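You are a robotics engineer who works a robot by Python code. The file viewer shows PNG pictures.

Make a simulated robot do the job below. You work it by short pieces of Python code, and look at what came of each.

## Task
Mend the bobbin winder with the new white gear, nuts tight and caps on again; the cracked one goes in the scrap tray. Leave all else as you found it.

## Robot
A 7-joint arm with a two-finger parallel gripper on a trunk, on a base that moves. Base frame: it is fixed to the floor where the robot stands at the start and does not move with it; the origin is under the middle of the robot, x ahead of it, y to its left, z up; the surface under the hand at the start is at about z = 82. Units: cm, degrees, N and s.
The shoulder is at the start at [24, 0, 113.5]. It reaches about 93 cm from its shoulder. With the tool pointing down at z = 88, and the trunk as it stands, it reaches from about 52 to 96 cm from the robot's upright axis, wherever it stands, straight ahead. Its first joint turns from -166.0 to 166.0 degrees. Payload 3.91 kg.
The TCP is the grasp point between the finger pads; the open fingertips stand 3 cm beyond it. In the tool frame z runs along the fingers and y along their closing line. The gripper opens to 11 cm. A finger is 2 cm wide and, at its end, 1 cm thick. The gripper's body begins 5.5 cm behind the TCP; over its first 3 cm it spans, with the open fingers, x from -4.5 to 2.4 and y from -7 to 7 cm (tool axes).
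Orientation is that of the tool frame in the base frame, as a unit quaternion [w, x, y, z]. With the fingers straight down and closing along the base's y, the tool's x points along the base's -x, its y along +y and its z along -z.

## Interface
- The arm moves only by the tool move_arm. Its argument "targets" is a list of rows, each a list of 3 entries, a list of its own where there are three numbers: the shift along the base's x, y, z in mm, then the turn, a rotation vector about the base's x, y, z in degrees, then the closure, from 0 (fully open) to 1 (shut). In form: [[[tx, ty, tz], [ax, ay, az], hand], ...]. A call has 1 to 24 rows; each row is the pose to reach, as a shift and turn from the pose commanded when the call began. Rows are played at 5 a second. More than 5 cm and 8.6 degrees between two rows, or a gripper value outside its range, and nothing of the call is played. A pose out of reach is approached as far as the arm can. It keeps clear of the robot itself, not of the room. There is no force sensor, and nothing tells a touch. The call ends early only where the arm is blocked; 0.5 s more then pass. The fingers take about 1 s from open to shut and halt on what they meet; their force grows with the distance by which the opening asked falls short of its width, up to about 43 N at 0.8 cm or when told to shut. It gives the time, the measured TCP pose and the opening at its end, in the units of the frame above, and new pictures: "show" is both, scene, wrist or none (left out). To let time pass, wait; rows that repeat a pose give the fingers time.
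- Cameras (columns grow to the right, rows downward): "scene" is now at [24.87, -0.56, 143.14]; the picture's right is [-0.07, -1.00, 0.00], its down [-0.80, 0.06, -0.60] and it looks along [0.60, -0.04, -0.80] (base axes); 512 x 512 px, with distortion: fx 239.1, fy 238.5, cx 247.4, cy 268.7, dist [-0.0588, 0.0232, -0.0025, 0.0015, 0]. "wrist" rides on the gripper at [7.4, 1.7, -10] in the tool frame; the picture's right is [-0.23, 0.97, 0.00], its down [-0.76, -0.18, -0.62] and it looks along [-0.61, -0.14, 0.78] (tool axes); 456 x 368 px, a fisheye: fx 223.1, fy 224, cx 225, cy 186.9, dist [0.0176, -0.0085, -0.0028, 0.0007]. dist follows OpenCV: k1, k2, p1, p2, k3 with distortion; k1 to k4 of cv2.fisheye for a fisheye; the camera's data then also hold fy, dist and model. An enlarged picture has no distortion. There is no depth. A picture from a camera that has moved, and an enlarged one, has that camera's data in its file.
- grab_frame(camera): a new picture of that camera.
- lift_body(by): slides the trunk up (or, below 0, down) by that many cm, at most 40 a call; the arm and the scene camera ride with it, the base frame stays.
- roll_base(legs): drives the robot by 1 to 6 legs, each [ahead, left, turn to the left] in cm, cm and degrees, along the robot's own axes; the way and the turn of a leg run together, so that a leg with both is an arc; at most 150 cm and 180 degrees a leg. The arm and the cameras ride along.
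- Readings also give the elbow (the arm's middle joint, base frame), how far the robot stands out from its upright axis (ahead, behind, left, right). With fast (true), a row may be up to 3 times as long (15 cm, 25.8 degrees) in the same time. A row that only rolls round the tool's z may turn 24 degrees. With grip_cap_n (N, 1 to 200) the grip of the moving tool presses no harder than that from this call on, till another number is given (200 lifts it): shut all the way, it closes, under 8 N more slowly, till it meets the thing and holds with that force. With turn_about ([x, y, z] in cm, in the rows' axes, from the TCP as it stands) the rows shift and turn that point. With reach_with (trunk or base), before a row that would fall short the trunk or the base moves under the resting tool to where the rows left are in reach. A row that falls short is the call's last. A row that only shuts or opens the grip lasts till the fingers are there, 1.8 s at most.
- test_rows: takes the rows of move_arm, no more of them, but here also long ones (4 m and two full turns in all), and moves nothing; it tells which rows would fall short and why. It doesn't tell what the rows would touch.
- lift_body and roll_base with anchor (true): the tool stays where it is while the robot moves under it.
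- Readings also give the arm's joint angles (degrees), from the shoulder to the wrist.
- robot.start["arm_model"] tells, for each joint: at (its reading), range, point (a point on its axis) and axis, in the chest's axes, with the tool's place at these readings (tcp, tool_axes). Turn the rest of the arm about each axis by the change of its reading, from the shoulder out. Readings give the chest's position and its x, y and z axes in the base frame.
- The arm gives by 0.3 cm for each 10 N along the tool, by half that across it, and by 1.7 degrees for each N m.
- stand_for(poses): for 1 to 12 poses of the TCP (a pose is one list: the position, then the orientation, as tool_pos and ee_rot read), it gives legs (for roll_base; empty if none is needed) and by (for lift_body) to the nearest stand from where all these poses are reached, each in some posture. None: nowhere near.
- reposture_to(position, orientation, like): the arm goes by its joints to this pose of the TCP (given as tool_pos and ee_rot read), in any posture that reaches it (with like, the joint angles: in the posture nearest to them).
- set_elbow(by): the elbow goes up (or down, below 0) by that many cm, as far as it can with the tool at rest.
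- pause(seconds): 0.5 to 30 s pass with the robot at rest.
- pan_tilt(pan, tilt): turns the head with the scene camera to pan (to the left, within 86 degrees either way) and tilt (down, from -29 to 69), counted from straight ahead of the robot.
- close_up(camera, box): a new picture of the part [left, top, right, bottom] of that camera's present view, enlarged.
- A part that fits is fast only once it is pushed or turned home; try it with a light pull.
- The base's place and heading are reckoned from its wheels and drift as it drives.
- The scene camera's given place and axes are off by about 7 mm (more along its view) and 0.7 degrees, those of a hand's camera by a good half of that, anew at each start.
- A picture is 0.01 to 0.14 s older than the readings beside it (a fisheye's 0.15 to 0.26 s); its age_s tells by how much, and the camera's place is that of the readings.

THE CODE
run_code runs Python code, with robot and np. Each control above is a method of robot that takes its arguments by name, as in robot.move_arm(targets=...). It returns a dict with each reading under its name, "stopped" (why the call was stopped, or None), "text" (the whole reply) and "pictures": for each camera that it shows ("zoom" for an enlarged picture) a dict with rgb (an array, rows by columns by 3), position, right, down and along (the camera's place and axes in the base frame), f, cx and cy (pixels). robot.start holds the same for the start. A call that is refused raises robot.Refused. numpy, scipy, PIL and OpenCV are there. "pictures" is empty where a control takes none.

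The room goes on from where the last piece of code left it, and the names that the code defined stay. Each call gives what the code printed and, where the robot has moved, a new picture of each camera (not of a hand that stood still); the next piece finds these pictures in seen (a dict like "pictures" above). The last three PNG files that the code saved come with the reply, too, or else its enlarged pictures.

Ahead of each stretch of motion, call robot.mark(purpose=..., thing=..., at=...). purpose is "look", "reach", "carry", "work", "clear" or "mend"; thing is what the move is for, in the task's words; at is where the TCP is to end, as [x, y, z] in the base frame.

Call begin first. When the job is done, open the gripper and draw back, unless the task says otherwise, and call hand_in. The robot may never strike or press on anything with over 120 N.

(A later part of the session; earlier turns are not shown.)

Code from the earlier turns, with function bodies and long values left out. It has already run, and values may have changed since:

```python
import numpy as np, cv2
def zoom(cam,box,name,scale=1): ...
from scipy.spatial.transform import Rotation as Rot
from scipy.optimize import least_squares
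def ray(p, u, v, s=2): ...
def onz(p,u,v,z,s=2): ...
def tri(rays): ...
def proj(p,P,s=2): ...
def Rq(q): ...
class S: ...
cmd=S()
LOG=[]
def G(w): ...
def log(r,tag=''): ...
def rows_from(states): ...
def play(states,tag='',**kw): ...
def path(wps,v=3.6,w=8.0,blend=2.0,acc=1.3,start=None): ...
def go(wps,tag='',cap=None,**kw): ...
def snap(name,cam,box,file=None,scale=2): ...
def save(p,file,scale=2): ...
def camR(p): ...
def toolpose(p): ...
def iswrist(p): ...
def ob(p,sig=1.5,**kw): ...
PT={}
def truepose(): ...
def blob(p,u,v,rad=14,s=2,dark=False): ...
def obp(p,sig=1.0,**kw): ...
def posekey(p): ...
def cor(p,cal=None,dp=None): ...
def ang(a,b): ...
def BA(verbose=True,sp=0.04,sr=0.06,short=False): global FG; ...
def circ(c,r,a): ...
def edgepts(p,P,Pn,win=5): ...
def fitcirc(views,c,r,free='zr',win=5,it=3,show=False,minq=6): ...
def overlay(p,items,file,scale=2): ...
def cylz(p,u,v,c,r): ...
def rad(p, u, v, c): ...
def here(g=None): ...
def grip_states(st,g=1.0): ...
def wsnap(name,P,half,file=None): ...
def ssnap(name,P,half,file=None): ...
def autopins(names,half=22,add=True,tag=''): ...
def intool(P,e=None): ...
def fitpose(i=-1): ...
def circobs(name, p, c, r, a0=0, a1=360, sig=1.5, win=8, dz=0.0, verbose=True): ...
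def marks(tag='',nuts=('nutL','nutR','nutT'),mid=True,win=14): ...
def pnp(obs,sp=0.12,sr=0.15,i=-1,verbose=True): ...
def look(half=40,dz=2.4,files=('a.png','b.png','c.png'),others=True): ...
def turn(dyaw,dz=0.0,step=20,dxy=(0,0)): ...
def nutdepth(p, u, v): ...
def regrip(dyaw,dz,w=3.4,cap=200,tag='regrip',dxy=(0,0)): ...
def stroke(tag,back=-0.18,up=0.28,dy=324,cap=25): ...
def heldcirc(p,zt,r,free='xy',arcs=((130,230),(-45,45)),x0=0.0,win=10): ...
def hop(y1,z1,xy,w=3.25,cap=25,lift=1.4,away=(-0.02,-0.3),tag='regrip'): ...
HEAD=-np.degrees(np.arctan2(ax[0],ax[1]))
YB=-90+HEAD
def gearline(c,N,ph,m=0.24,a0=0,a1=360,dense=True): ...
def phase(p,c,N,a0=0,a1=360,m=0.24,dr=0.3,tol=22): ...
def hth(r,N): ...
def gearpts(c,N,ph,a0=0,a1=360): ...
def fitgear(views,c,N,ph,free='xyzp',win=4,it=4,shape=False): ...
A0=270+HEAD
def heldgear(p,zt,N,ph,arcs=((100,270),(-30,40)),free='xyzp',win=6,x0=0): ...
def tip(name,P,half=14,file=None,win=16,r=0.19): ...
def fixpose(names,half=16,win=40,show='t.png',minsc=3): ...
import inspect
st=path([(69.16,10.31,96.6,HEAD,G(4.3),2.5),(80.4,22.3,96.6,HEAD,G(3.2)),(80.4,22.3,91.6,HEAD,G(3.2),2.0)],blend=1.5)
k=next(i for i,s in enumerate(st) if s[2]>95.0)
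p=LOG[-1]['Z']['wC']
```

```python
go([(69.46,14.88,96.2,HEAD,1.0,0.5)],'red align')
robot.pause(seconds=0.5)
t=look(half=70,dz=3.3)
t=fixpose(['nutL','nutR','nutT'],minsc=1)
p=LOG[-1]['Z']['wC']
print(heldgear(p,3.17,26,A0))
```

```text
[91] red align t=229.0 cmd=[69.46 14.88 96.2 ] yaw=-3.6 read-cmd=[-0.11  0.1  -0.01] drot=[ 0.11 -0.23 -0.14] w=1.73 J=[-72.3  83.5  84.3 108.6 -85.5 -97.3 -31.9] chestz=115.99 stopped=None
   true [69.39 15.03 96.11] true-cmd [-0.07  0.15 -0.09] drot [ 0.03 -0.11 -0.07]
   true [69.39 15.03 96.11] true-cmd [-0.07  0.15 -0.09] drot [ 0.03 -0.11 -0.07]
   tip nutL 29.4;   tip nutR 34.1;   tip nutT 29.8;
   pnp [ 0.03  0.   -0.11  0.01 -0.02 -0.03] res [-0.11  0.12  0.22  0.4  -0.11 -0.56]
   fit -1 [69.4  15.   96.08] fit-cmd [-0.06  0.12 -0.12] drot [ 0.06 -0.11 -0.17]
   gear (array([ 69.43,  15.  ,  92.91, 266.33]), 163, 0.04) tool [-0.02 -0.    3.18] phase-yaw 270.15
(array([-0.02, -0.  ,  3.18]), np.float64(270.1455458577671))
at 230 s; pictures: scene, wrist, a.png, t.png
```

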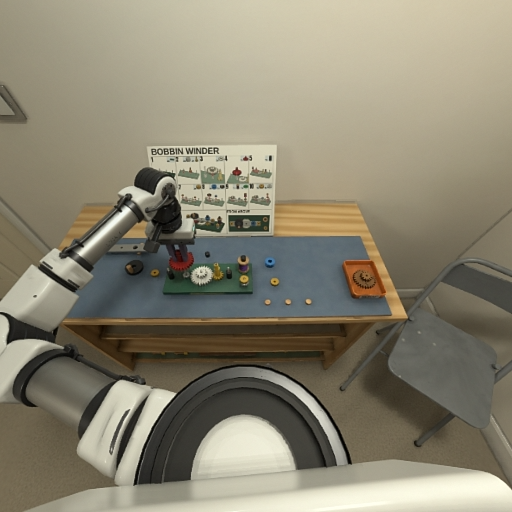

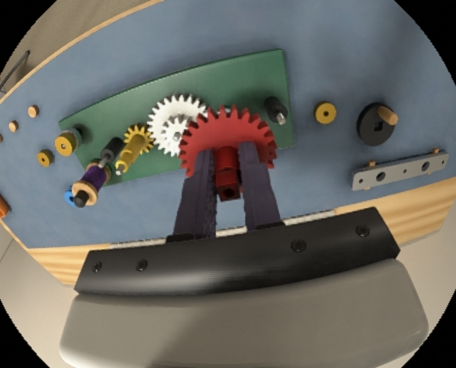

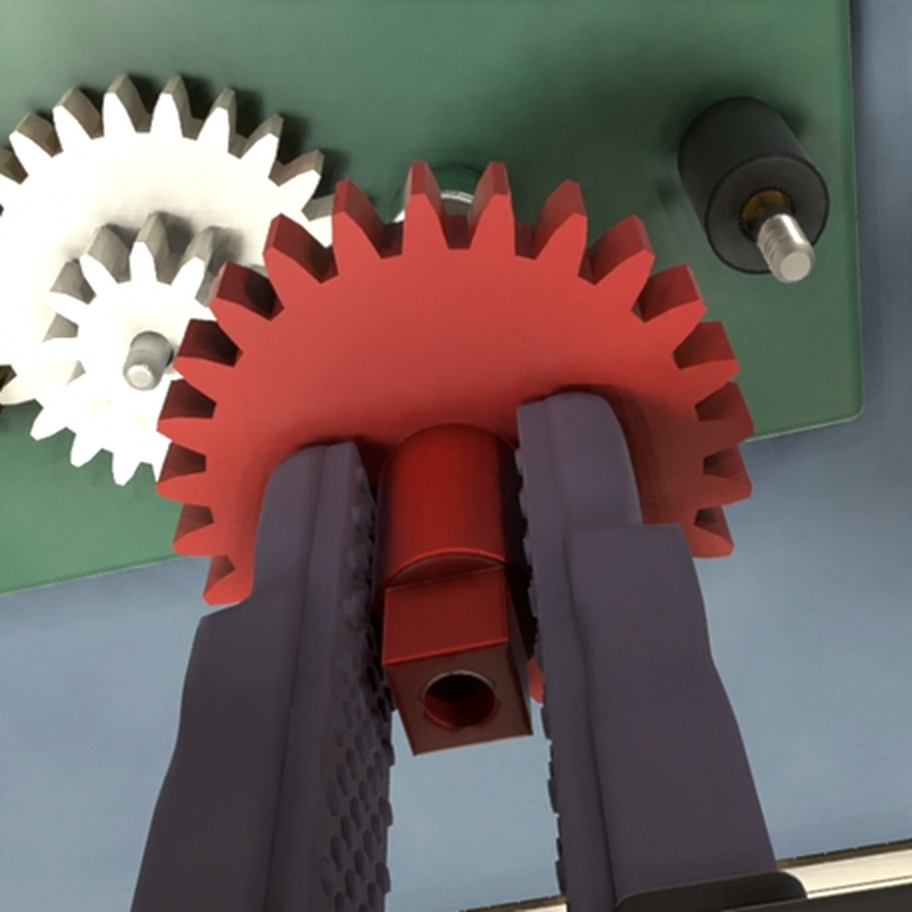

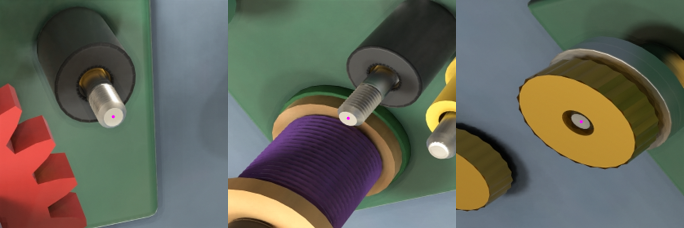

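```python
go([(69.39,14.91,95.9,HEAD,1.0,0.4),(69.39,14.93,95.2,HEAD,1.0,0.4)],'red enter',blend=0.1)
robot.pause(seconds=0.5)
t=look(half=70,dz=3.3)
t=fixpose(['nutL','nutR','nutT','mid'],minsc=1)
p=LOG[-1]['Z']['wC']
print(heldgear(p,3.17,26,A0))
```

```text
[92] red enter t=230.4 cmd=[69.39 14.93 95.2 ] yaw=-3.6 read-cmd=[-0.09  0.18  0.06] drot=[-0.   -0.11 -0.14] w=1.73 J=[-72.5  83.3  85.6 108.7 -84.9 -96.2 -31.9] chestz=115.96 stopped=None
   true [69.3  14.96 95.1 ] true-cmd [-0.09  0.03 -0.1 ] drot [ 0.02 -0.2  -0.07]
   true [69.3  14.96 95.1 ] true-cmd [-0.09  0.03 -0.1 ] drot [ 0.02 -0.2  -0.07]
   tip nutL 37.3;   tip nutR 36.1;   tip nutT 31.2;   tip mid 10.1;
   pnp [ 0.56  0.46  0.36 -0.01 -0.25  0.11] res [  5.02  10.26   2.88   5.89   2.21   4.81 -10.9  -21.85]
   fit -1 [69.23 14.85 95.13] fit-cmd [-0.16 -0.08 -0.07] drot [0.58 0.25 0.29]
   gear (array([ 69.24,  14.86,  91.96, 266.52]), 158, 0.26) tool [-0.02 -0.02  3.17] phase-yaw 269.87
(array([-0.02, -0.02,  3.17]), np.float64(269.8717372401103))
at 231 s; pictures: scene, wrist, a.png, t.png
```

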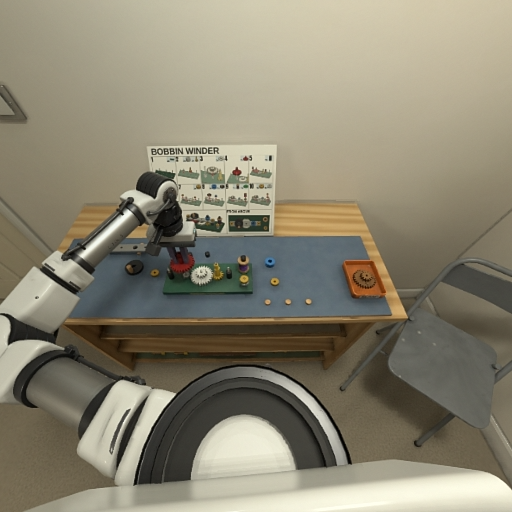

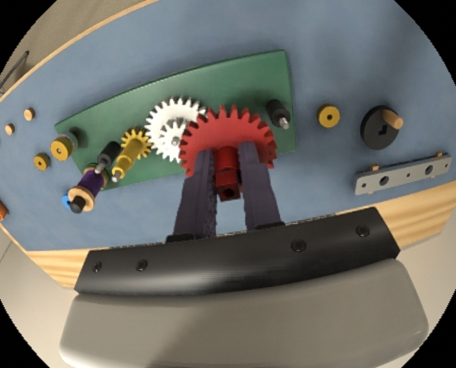

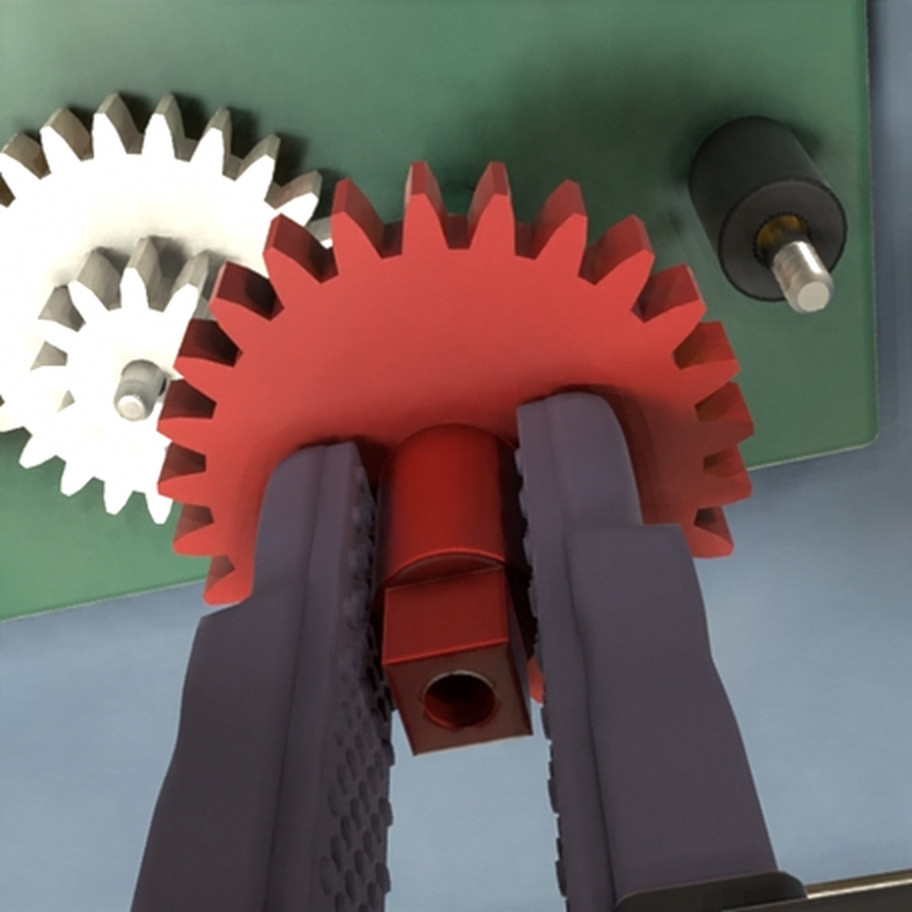

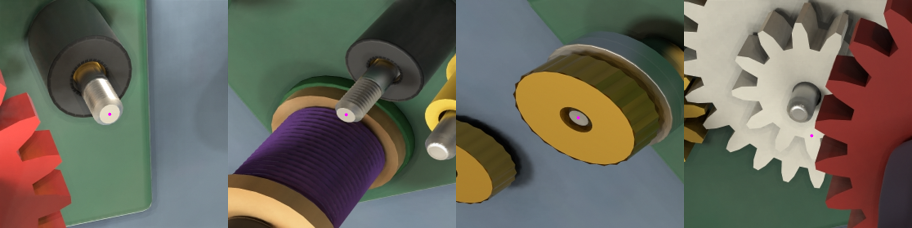

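```python
go([(69.40,15.0,93.5,HEAD,1.0,1.2),(69.40,15.04,91.6,HEAD,1.0,1.2),(69.40,15.05,90.75,HEAD,1.0,0.5)],'red mesh',blend=0.3)
robot.pause(seconds=0.5)
t=look(half=70,dz=3.3)
t=fixpose(['nutL','nutR','nutT'],minsc=1)
p=LOG[-1]['Z']['wC']
print(heldgear(p,3.17,26,A0))
```

```text
[93] red mesh t=232.6 cmd=[69.4  15.05 90.75] yaw=-3.6 read-cmd=[-0.16 -0.03 -0.01] drot=[-0.   -0.11 -0.26] w=1.73 J=[-72.9  80.4  90.1 108.1 -80.8 -92.8 -31.3] chestz=115.99 stopped=None
   true [69.42 15.21 90.58] true-cmd [ 0.02  0.16 -0.17] drot [ 0.02 -0.22 -0.14]
   true [69.42 15.21 90.58] true-cmd [ 0.02  0.16 -0.17] drot [ 0.02 -0.22 -0.14]
   tip nutL 39.1;   tip nutR 37.6;   tip nutT 27.6;
   pnp [-0.07 -0.   -0.02 -0.08 -0.17  0.03] res [-0.04 -0.05 -0.31  0.04  0.22  0.03]
   fit -1 [69.34 15.02 90.61] fit-cmd [-0.06 -0.03 -0.14] drot [-0.05 -0.22 -0.17]
   gear (array([ 69.37,  15.02,  87.45, 266.36]), 156, 0.05) tool [-0.02 -0.    3.16] phase-yaw 270.17
(array([-0.02, -0.  ,  3.16]), np.float64(270.1701939761264))
at 233 s; pictures: scene, wrist, a.png, t.png
```

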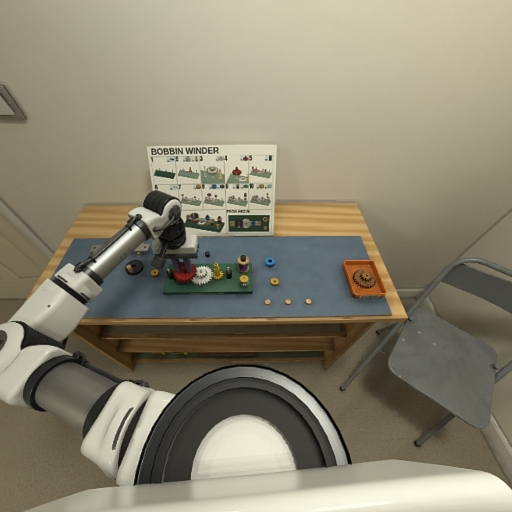

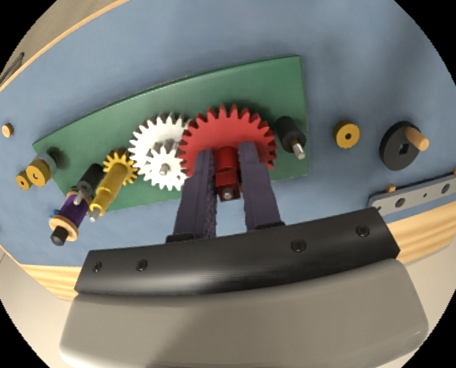

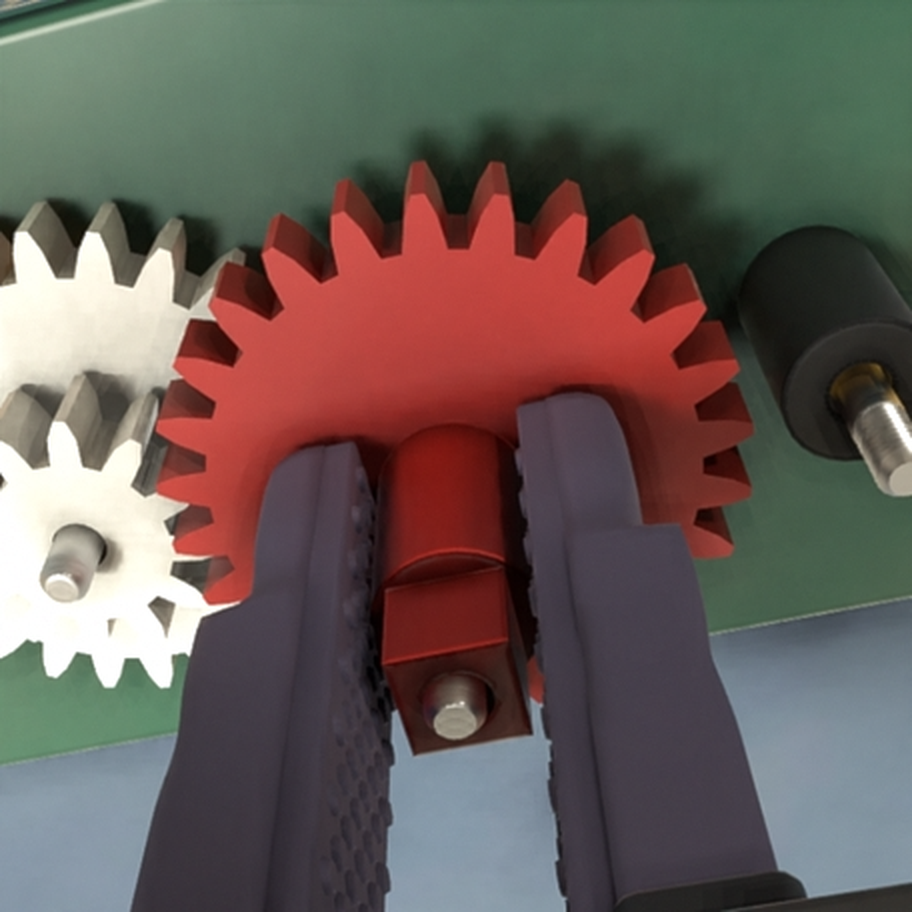

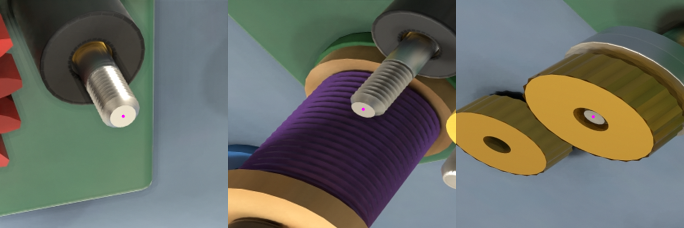

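```python
go([(69.39,15.04,90.1,HEAD,1.0,0.5)],'red seat')
robot.mark(purpose='clear',thing='red gear',at=[69.39,15.04,96.3])
play([here(G(3.2))],'open')
robot.mark(purpose='reach',thing='bridge',at=[83.6,39.7,86.25])
go([(69.39,15.04,96.6,HEAD,G(3.2),2.5),(75.5,28.5,96.6,-50,G(4.0)),(83.6,39.7,95.0,YB,G(4.6)),(83.6,39.7,89.6,YB,G(4.6),2.0)],'to bridge',blend=2.0)
robot.pause(seconds=0.5)
t,_=truepose()
p=wsnap('br',[83.6,39.7,84.25],110,'a.png')
for e in LOG:
    if 'bridge' in e['tag']: print(e['tag'],e['p'],e['yaw'],list(e['Z'].keys()))
```

```text
[94] red seat t=233.9 cmd=[69.39 15.04 90.1 ] yaw=-3.6 read-cmd=[-0.09  0.07 -0.01] drot=[-0.   -0.11 -0.26] w=1.73 J=[-73.   79.8  90.7 108.  -80.1 -92.4 -31.1] chestz=116.0 stopped=None
[95] open t=234.7 cmd=[69.39 15.04 90.1 ] yaw=-3.6 read-cmd=[-0.09  0.12 -0.01] drot=[-0.   -0.11 -0.14] w=3.22 J=[-73.   79.8  90.6 108.  -80.  -92.4 -31.1] chestz=115.99 stopped=None
[96] to bridge t=238.9 cmd=[83.6 39.7 89.6] yaw=-93.6 read-cmd=[-0.02  0.06 -0.11] drot=[ 0.25  0.24 -0.25] w=4.61 J=[-46.6  84.1  84.5  26.  -82.2 -87.3 114.6] chestz=115.58 stopped=None
   true [83.58 39.56 89.34] true-cmd [-0.02 -0.14 -0.26] drot [ 0.12  0.22 -0.28]
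at bridge [69.22 10.88 90.5 ] -93.64245177023719 ['full', 'wC', 'wL', 'wR']
grip bridge [69.17 10.91 90.5 ] -93.64245177023719 ['full', 'wC', 'wL']
lift bridge [69.2  10.91 96.  ] -93.64245177023719 ['full', 'wC', 'wL', 'sC']
bridge over bars [83.9 39.6 87.2] -93.64245177023719 ['full', 'wL', 'sC']
off bridge [83.5 39.3 92.5] -93.64245177023719 ['full', 'wL', 'wR', 'sC', 'sG']
to bridge [83.6 39.7 89.6] -93.64245177023719 ['full', 'br']
at 239 s; pictures: scene, wrist, a.png
```

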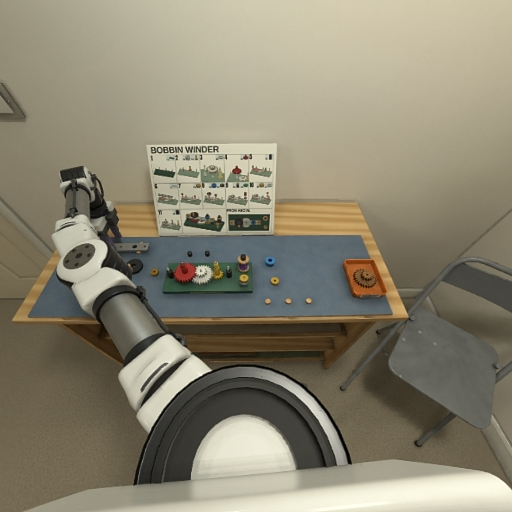

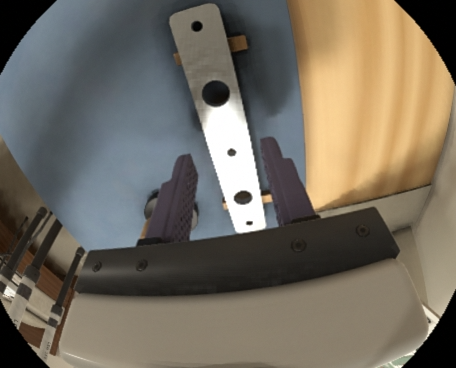

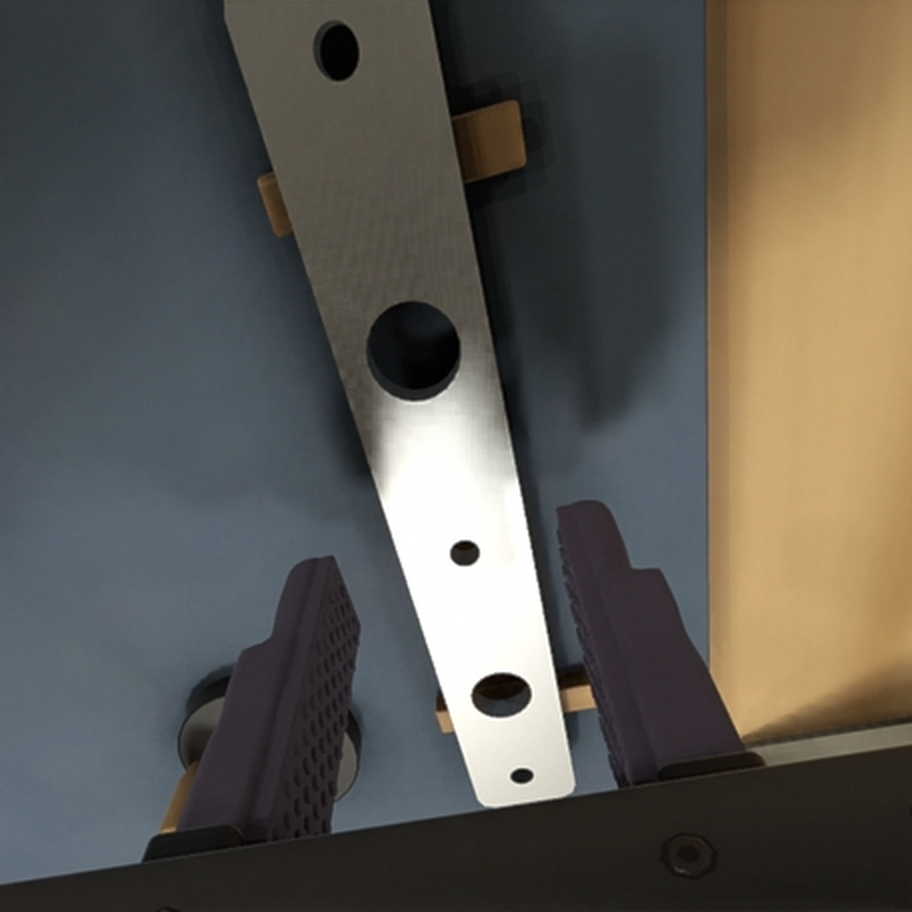

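```python
ax=np.array([-np.sin(np.radians(HEAD)),np.cos(np.radians(HEAD))]); BC=np.array([69.07,10.84])
HS=[float((PT[n][:2]-BC)@ax) for n in ['nutL','pinC','mid','pinB','nutR']]; HR=[0.37,0.94,0.37,0.87,0.37]
print(HS,[float((PT[n][:2]-BC)@np.array([ax[1],-ax[0]])) for n in ['nutL','pinC','mid','pinB','nutR']])
def brR(x): return Rot.from_euler('ZXY',[x[3],x[4],x[5]],degrees=True).as_matrix()
def brpts(x,Q): return x[:3]+np.asarray(Q)@brR(x).T
def brmodel(holes=(0,1,2,3,4),sides=((-9,9),)):
    Q=[];Qn=[]
    for i in holes:
        a=np.radians(np.arange(0,360,10. if HR[i]>0.5 else 20.))
        for t in a:
            n=np.array([np.cos(t),np.sin(t),0]); Q.append(np.array([0,HS[i],0])+HR[i]*n); Qn.append(n)
    for s0,s1 in sides:
        for s in np.arange(s0,s1,0.3):
            for sg in (-1,1): Q.append(np.array([sg*1.6,s,0])); Qn.append(np.array([sg,0,0.]))
    return np.array(Q),np.array(Qn)
def fitbridge(ps,x,free=(0,1,2,3),holes=(0,1,2,3,4),sides=((-9,9),),win=6,it=4):
    x=np.array(x,float); free=list(free); Q,Qn=brmodel(holes,sides)
    for i in range(it):
        data=[]
        for p in ps:
            q=cor(p); P=brpts(x,Q); uv=proj(q,P,1); H,W=p['rgb'].shape[:2]
            ok=(uv[:,0]>8)&(uv[:,0]<W-8)&(uv[:,1]>8)&(uv[:,1]<H-8)
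            if ok.sum()==0: continue
            e,g=edgepts(p,P[ok],brpts(x,Q[ok]+0.02*Qn[ok]),win if i<2 else max(2,win/2)); k=g>5
            D=np.array([ray(q,u,v)[1] for u,v in e[k]]); data.append((q['position'],D,p['f'],Q[ok][k],Qn[ok][k]))
        def f(y):
            xx=x.copy();xx[free]=y;R=brR(xx);res=[]
            for o,D,ff,q_,n_ in data:
                ol=R.T@(o-xx[:3]);Dl=D@R;t=-ol[2]/Dl[:,2];X=ol+Dl*t[:,None]
                res+=list(((X-q_)*n_).sum(1)*ff/t)
            return np.array(res)
        s=least_squares(f,x[free],loss='cauchy',f_scale=0.5); x[free]=s.x
    return x,len(s.fun),round(float(np.median(np.abs(s.fun))),2)
p=LOG[-1]['Z']['br']
for uv in [(336,50),(413,351),(465,553),(501,695),(521,775)]:
    o,d=ray(cor(p),(uv[0]+.5)/2-.5,(uv[1]+.5)/2-.5); print(o+d*(84.25-o[2])/d[2])
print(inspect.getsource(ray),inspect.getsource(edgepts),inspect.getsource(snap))
```

```text
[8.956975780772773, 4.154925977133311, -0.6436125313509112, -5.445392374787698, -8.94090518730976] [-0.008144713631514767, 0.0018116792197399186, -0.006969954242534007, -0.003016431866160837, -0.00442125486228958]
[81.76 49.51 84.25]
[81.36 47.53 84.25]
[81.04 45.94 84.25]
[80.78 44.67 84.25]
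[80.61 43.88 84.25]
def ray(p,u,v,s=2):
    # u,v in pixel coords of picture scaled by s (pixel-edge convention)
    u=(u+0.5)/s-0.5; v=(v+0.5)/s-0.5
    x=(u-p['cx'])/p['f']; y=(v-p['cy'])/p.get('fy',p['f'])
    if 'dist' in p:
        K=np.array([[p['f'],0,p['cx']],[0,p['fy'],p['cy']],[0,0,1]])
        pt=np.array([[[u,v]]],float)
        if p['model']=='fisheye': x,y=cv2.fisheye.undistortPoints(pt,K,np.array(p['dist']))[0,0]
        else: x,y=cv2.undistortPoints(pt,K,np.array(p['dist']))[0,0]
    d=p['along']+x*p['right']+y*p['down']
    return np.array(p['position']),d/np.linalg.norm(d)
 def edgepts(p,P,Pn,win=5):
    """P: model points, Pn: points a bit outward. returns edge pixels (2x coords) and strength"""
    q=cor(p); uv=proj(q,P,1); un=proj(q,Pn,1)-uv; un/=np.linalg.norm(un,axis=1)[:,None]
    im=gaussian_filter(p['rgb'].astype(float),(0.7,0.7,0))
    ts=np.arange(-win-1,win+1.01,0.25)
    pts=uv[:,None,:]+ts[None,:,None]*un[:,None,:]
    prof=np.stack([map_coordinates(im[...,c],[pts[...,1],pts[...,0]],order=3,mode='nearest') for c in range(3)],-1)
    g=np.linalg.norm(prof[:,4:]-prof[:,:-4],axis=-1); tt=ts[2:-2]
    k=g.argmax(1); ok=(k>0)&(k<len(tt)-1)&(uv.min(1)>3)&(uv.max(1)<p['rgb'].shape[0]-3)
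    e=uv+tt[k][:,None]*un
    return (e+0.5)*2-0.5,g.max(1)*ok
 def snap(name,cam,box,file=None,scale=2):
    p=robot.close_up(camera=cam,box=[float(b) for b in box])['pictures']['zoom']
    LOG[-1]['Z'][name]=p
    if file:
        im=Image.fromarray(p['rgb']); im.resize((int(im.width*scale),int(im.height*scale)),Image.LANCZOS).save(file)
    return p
at 239 s; pictures: none, as the robot has not moved
```

```python
Hs=[]
for uv in [(336,50),(413,351),(465,553),(501,695),(521,775)]:
    o,d=ray(cor(p),*uv); Hs.append(o+d*(84.25-o[2])/d[2]); print(Hs[-1])
Hs=np.array(Hs); dd=Hs[0]-Hs[-1]; hd=np.degrees(np.arctan2(-dd[0],dd[1])); c=(Hs[0]+Hs[-1])/2
print(np.linalg.norm(dd),hd,c)
r=fitbridge([p],[c[0],c[1],84.25,hd,0,0],free=(0,1,2,3)); print(r)
r=fitbridge([p],r[0],free=(0,1,2,3,4)); print(r)
XB=r[0]
overlay(p,[brpts(XB,brmodel()[0])],'a.png')
```

```text
[84.24 48.42 84.25]
[83.95 43.61 84.25]
[83.66 38.74 84.25]
[83.35 33.93 84.25]
[83.13 30.43 84.25]
18.016303989956636 -3.562466369231461 [83.69 39.43 84.25]
(array([83.71, 39.46, 84.39, -3.51,  0.  ,  0.  ]), 246, 0.25)
(array([83.71, 39.46, 84.41, -3.54,  0.29,  0.  ]), 245, 0.24)
at 239 s; pictures: a.png
```

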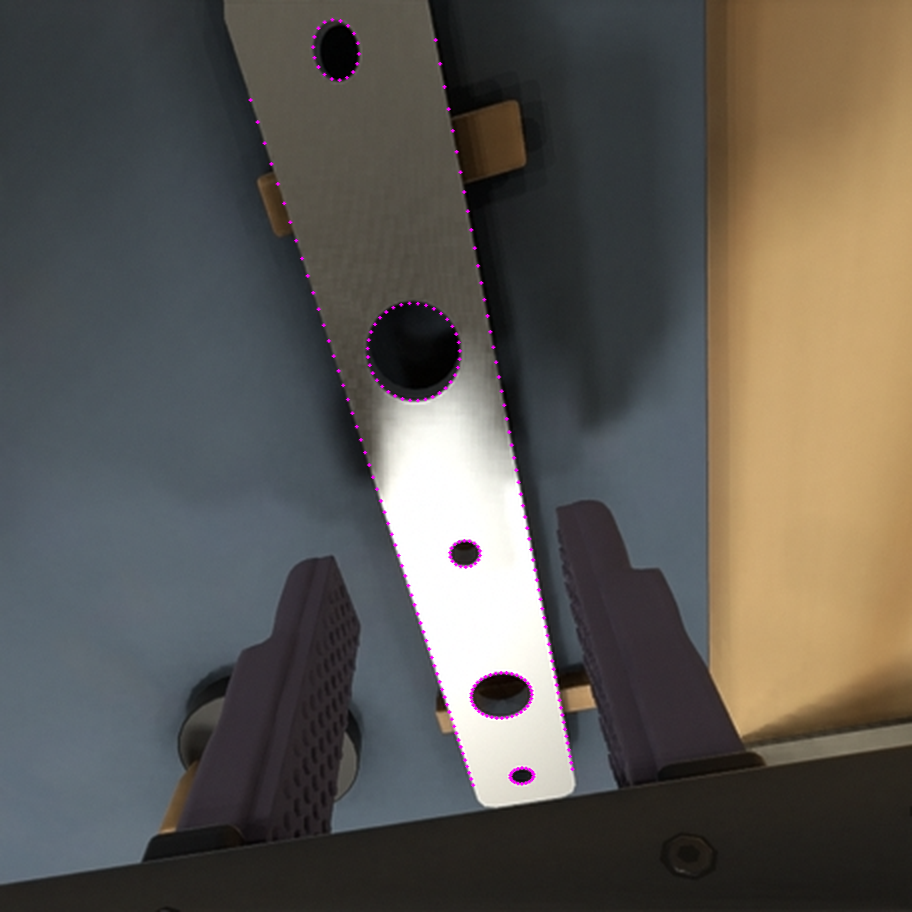

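```python
go([(83.73,39.6,86.42,YB,G(4.6),1.2)],'at bridge 2')
play([here(1.0)],'grip bridge 2',grip_cap_n=32)
robot.pause(seconds=0.5)
t,_=truepose()
p=wsnap('br',t-[0,0,1.8]+[0,1.5,0],100,'a.png')
def heldbridge(ps,x=None,free=(0,1,2,3,4),zt=1.8,win=10,**kw):
    e=LOG[-1]
    if x is None: x=np.r_[e['t']-[0,0,zt],cmd.yaw+90,0,0]
    r=fitbridge(ps,x,free=free,win=win,it=5,**kw); x=r[0]
    Rt=e['R']; rel=Rot.from_matrix(Rt.T@brR(x))
    print('   bridge',r,'tool',intool(x[:3]),'rel',(Rot.from_matrix(brR(x)@(Rt@np.array([[0,-1,0],[1,0,0],[0,0,1.]]).T@np.diag([1.,1,1])).T)).as_matrix()[0,0].round(3) if False else '')
    return x
XB=heldbridge([p],holes=(0,1,2),sides=((2,9),))
overlay(p,[brpts(XB,brmodel()[0])],'a.png')
```

```text
[97] at bridge 2 t=240.6 cmd=[83.73 39.6  86.42] yaw=-93.6 read-cmd=[-0.2  -0.06  0.03] drot=[ 0.17  0.16 -0.25] w=4.61 J=[-44.5  82.6  88.5  21.8 -85.6 -83.9 116.4] chestz=115.65 stopped=None
[98] grip bridge 2 t=242.6 cmd=[83.73 39.6  86.42] yaw=-93.6 read-cmd=[-0.19 -0.06  0.06] drot=[ 0.17  0.16 -0.25] w=3.11 J=[-44.5  82.6  88.4  21.8 -85.6 -83.8 116.4] chestz=115.65 stopped=None
   true [83.49 39.39 86.42] true-cmd [-0.24 -0.21 -0.  ] drot [ 0.09  0.22 -0.23]
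   bridge (array([83.49, 39.42, 84.53, -3.57,  0.04,  0.  ]), 94, 0.22) tool [0.03 0.01 1.88] rel
at 243 s; pictures: scene, wrist, a.png
```

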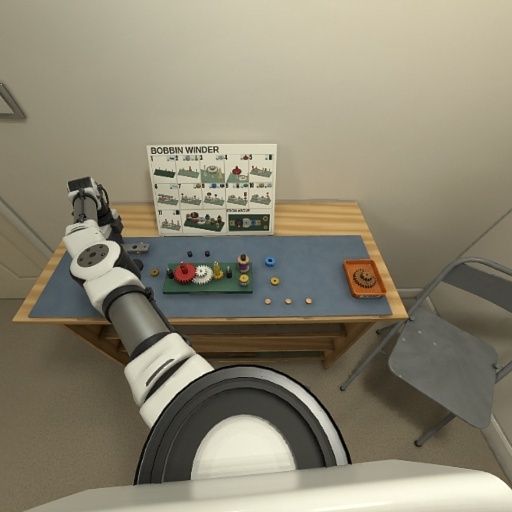

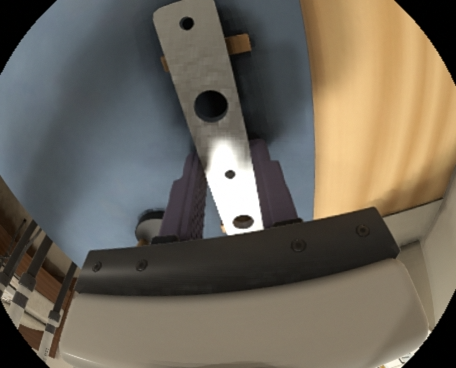

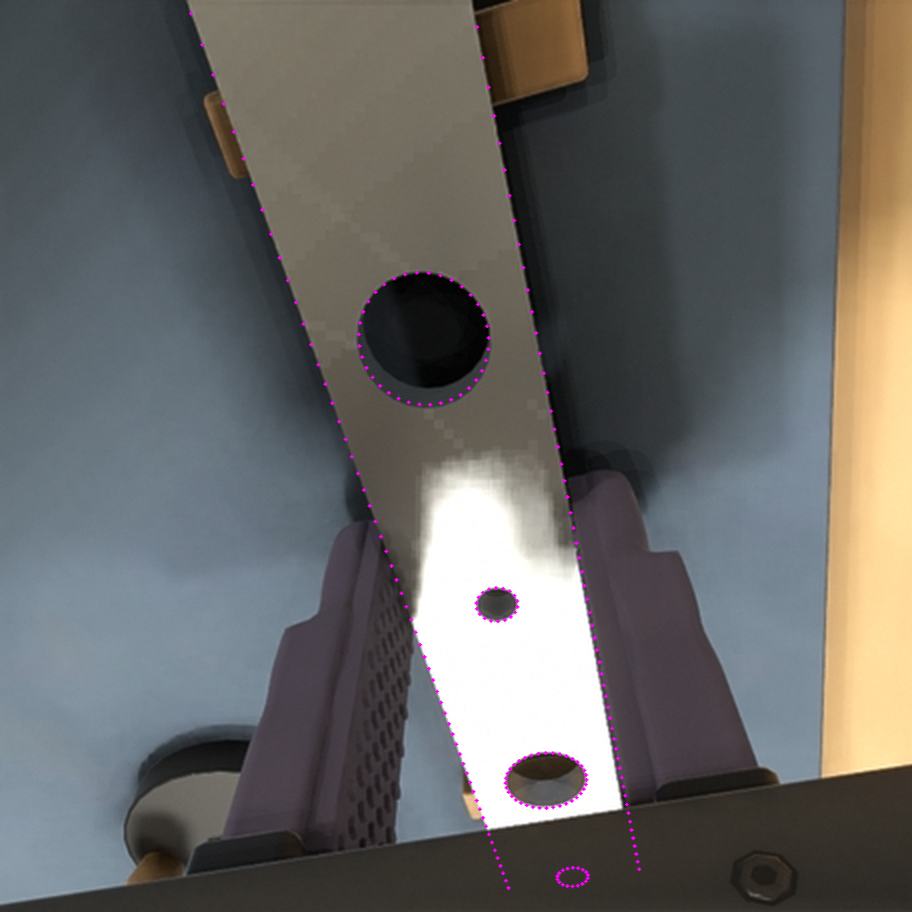

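```python
robot.mark(purpose='carry',thing='bridge',at=[69.15,10.9,90.2])
go([(83.6,39.55,88.0,YB,1.0,1.0)],'lift bridge 2')
robot.pause(seconds=0.5)
t,_=truepose()
p=wsnap('br',t-[0,0,1.8]+[0,3,0],110,'a.png')
XB=heldbridge([p],zt=1.88,holes=(0,1,2),sides=((2,9),))
overlay(p,[brpts(XB,brmodel()[0])],'a.png')
```

```text
[99] lift bridge 2 t=244.1 cmd=[83.6  39.55 88.  ] yaw=-93.6 read-cmd=[-0.03  0.06 -0.01] drot=[ 0.25  0.24 -0.25] w=3.11 J=[-45.9  83.7  88.   24.5 -85.3 -85.2 115.1] chestz=115.65 stopped=None
   true [83.54 39.45 87.91] true-cmd [-0.06 -0.1  -0.09] drot [ 0.13  0.19 -0.17]
   bridge (array([83.54, 39.47, 85.99, -3.47, -0.08,  0.  ]), 108, 0.22) tool [0.02 0.01 1.92] rel
at 245 s; pictures: scene, wrist, a.png
```

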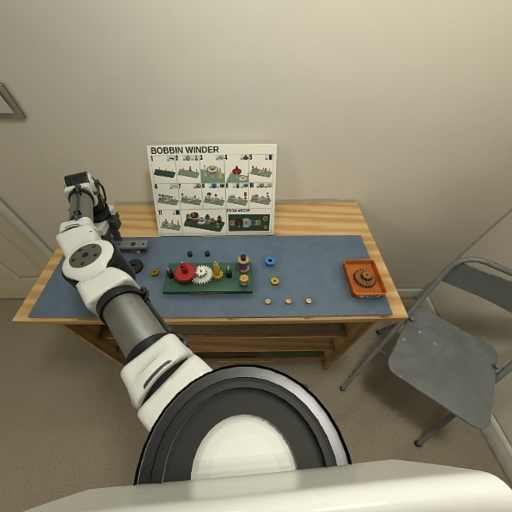

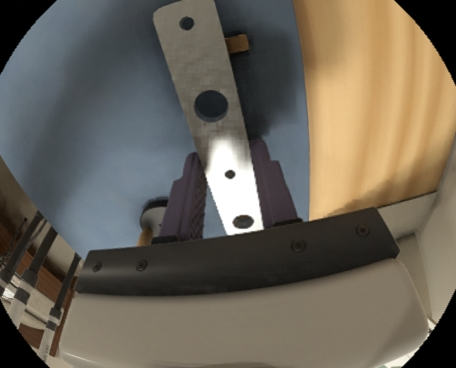

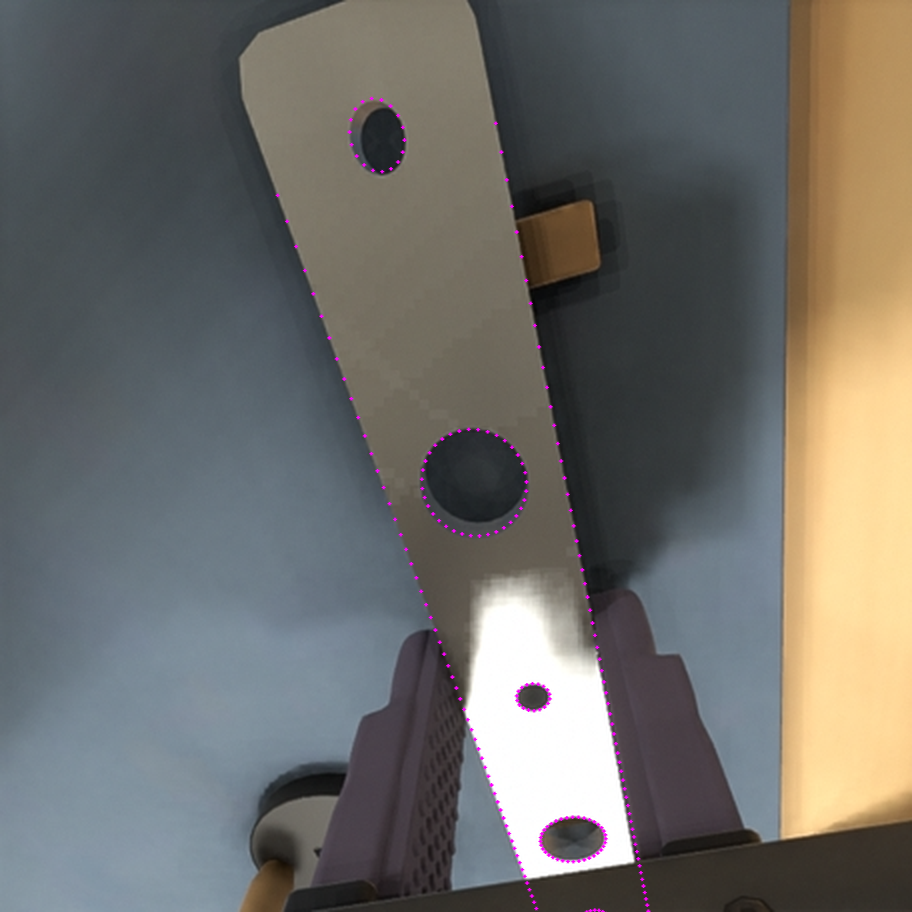

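```python
go([(83.0,39.0,96.2,YB,1.0,2.5),(69.15,10.85,96.2,YB,1.0,3.0),(69.15,10.85,94.9,YB,1.0,1.0)],'bridge over pins',blend=2.5)
robot.pause(seconds=0.5)
t,_=truepose()
p=wsnap('br',t-[0,0,1.8]+[0,3,0],110,'a.png')
XB=heldbridge([p],zt=1.9,holes=(0,1,2),sides=((2,9),))
p2=wsnap('brC',PT['pinC'],40,'b.png')
p3=wsnap('brL',PT['nutL'],40,'c.png')
overlay(p,[brpts(XB,brmodel()[0])]+[np.r_[PT[n],0.19] for n in ['pinC','nutL','pinB','mid']],'a.png')
```

```text
[100] bridge over pins t=248.2 cmd=[69.15 10.85 94.9 ] yaw=-93.6 read-cmd=[-0.41  0.1  -0.13] drot=[-0.32  0.01 -0.25] w=3.11 J=[-69.7  84.1  87.1 112.  -85.8 -94.8  51.8] chestz=116.03 stopped=None
   true [68.8  10.85 94.66] true-cmd [-0.35 -0.   -0.24] drot [-0.27  0.04 -0.27]
   bridge (array([68.8 , 10.83, 92.7 , -3.62, -0.34,  0.  ]), 110, 0.17) tool [-0.    0.    1.95] rel
at 249 s; pictures: scene, wrist, b.png, c.png, a.png
```

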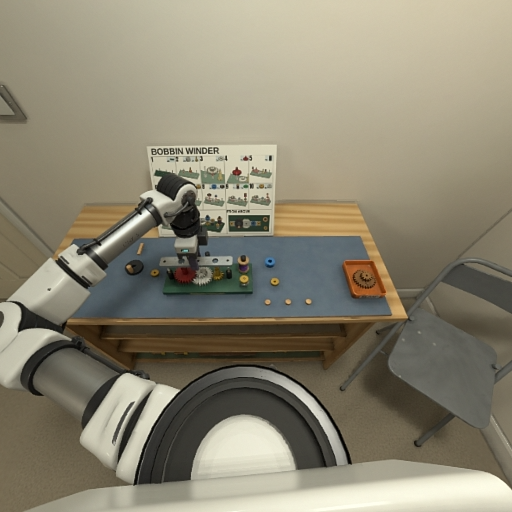

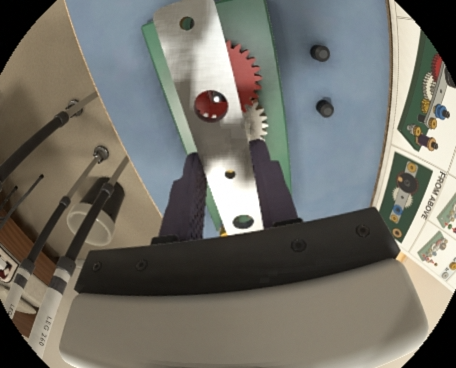

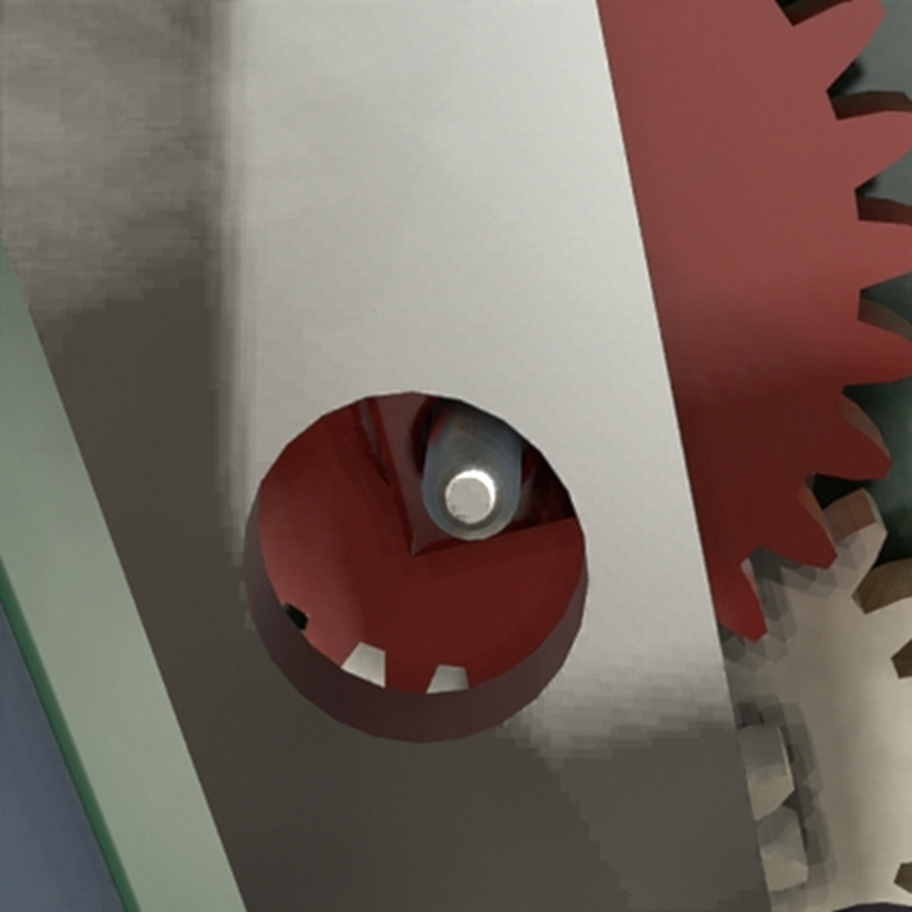

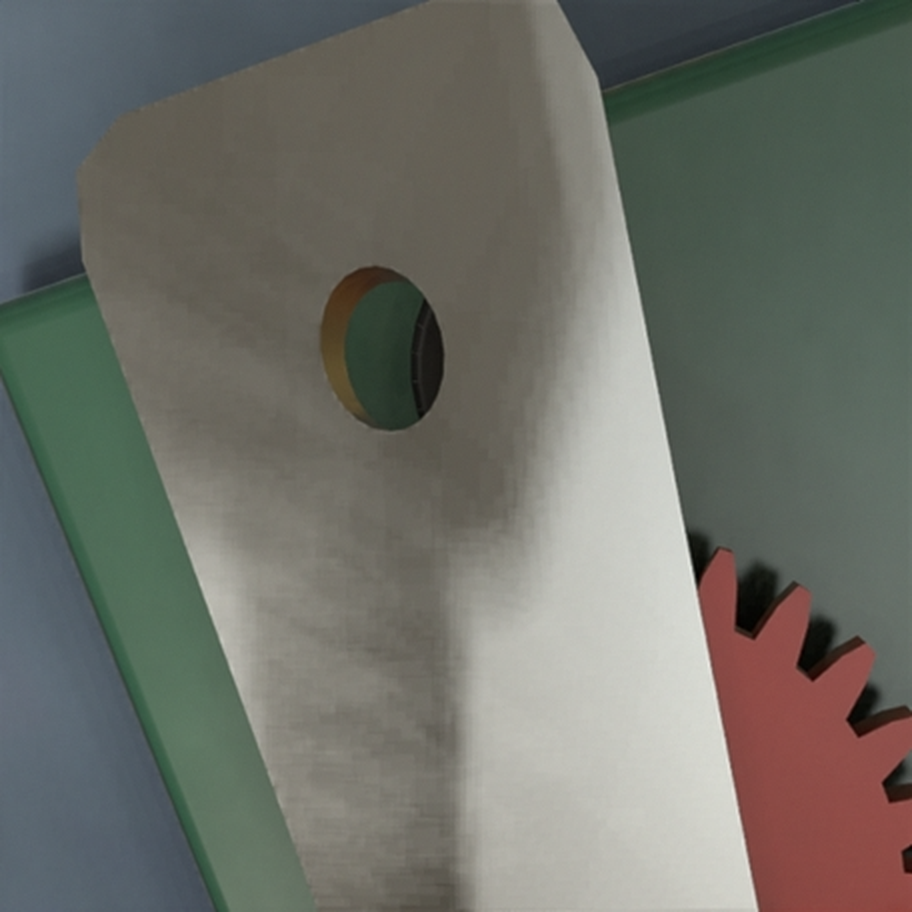

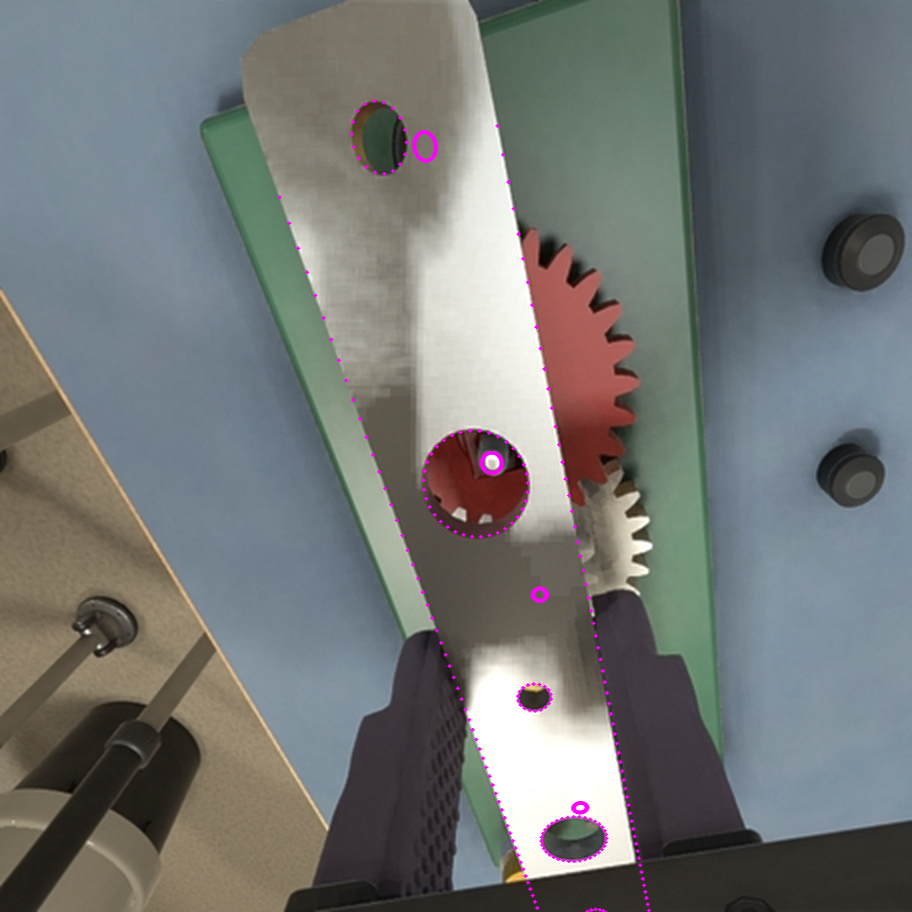

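```python
def brcheck(zt=1.95):
    t,_=truepose()
    p=wsnap('br',t-[0,0,1.8]+[0,3,0],110)
    o,sc=tip('pinC',PT['pinC'],16,win=30); print('   tip',sc)
    p2=wsnap('brC',PT['pinC'],40,'b.png')
    p3=wsnap('brL',PT['nutL'],40,'c.png')
    pr=wsnap('redg',[71.5,15,86.8],45)
    if sc>3: pnp([o])
    print('   red',fitgear([(pr,-45,50)],[69.33,14.99,86.8],26,A0,'xy',win=6))
    XB=heldbridge([p],zt=zt,holes=(0,1,2),sides=((2,9),))
    H=brpts(XB,[[0,s,0] for s in HS])
    print('   holes-pins',np.round([H[i,:2]-PT[n][:2] for i,n in enumerate(['nutL','pinC','mid','pinB','nutR'])],2).tolist())
    overlay(p,[brpts(XB,brmodel()[0])]+[np.r_[PT[n],0.19] for n in ['pinC','nutL','pinB','mid']],'a.png')
    return XB
go([(69.3,10.87,94.6,YB,1.0,0.6),(69.3,10.88,93.8,YB,1.0,0.6)],'bridge on pins',blend=0.2)
robot.pause(seconds=0.5)
XB=brcheck()
```

```text
[101] bridge on pins t=249.5 cmd=[69.3  10.88 93.8 ] yaw=-93.6 read-cmd=[-0.2   0.01 -0.14] drot=[-0.16  0.17 -0.33] w=3.11 J=[-69.3  83.3  88.1 111.2 -84.6 -94.2  52.2] chestz=116.03 stopped=None
   true [69.05 10.75 93.61] true-cmd [-0.25 -0.13 -0.19] drot [-0.14  0.06 -0.23]
   tip -29.752479273665486
   red (array([ 69.27,  14.97,  86.8 , 266.36]), 73, 0.02)
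   bridge (array([69.05, 10.73, 91.65, -3.64,  0.28,  0.  ]), 120, 0.23) tool [-0.02 -0.    1.96] rel 
   holes-pins [[-0.01, -0.11], [-0.02, -0.11], [-0.01, -0.11], [-0.02, -0.11], [-0.02, -0.11]]
at 250 s; pictures: scene, wrist, b.png, c.png, a.png
```

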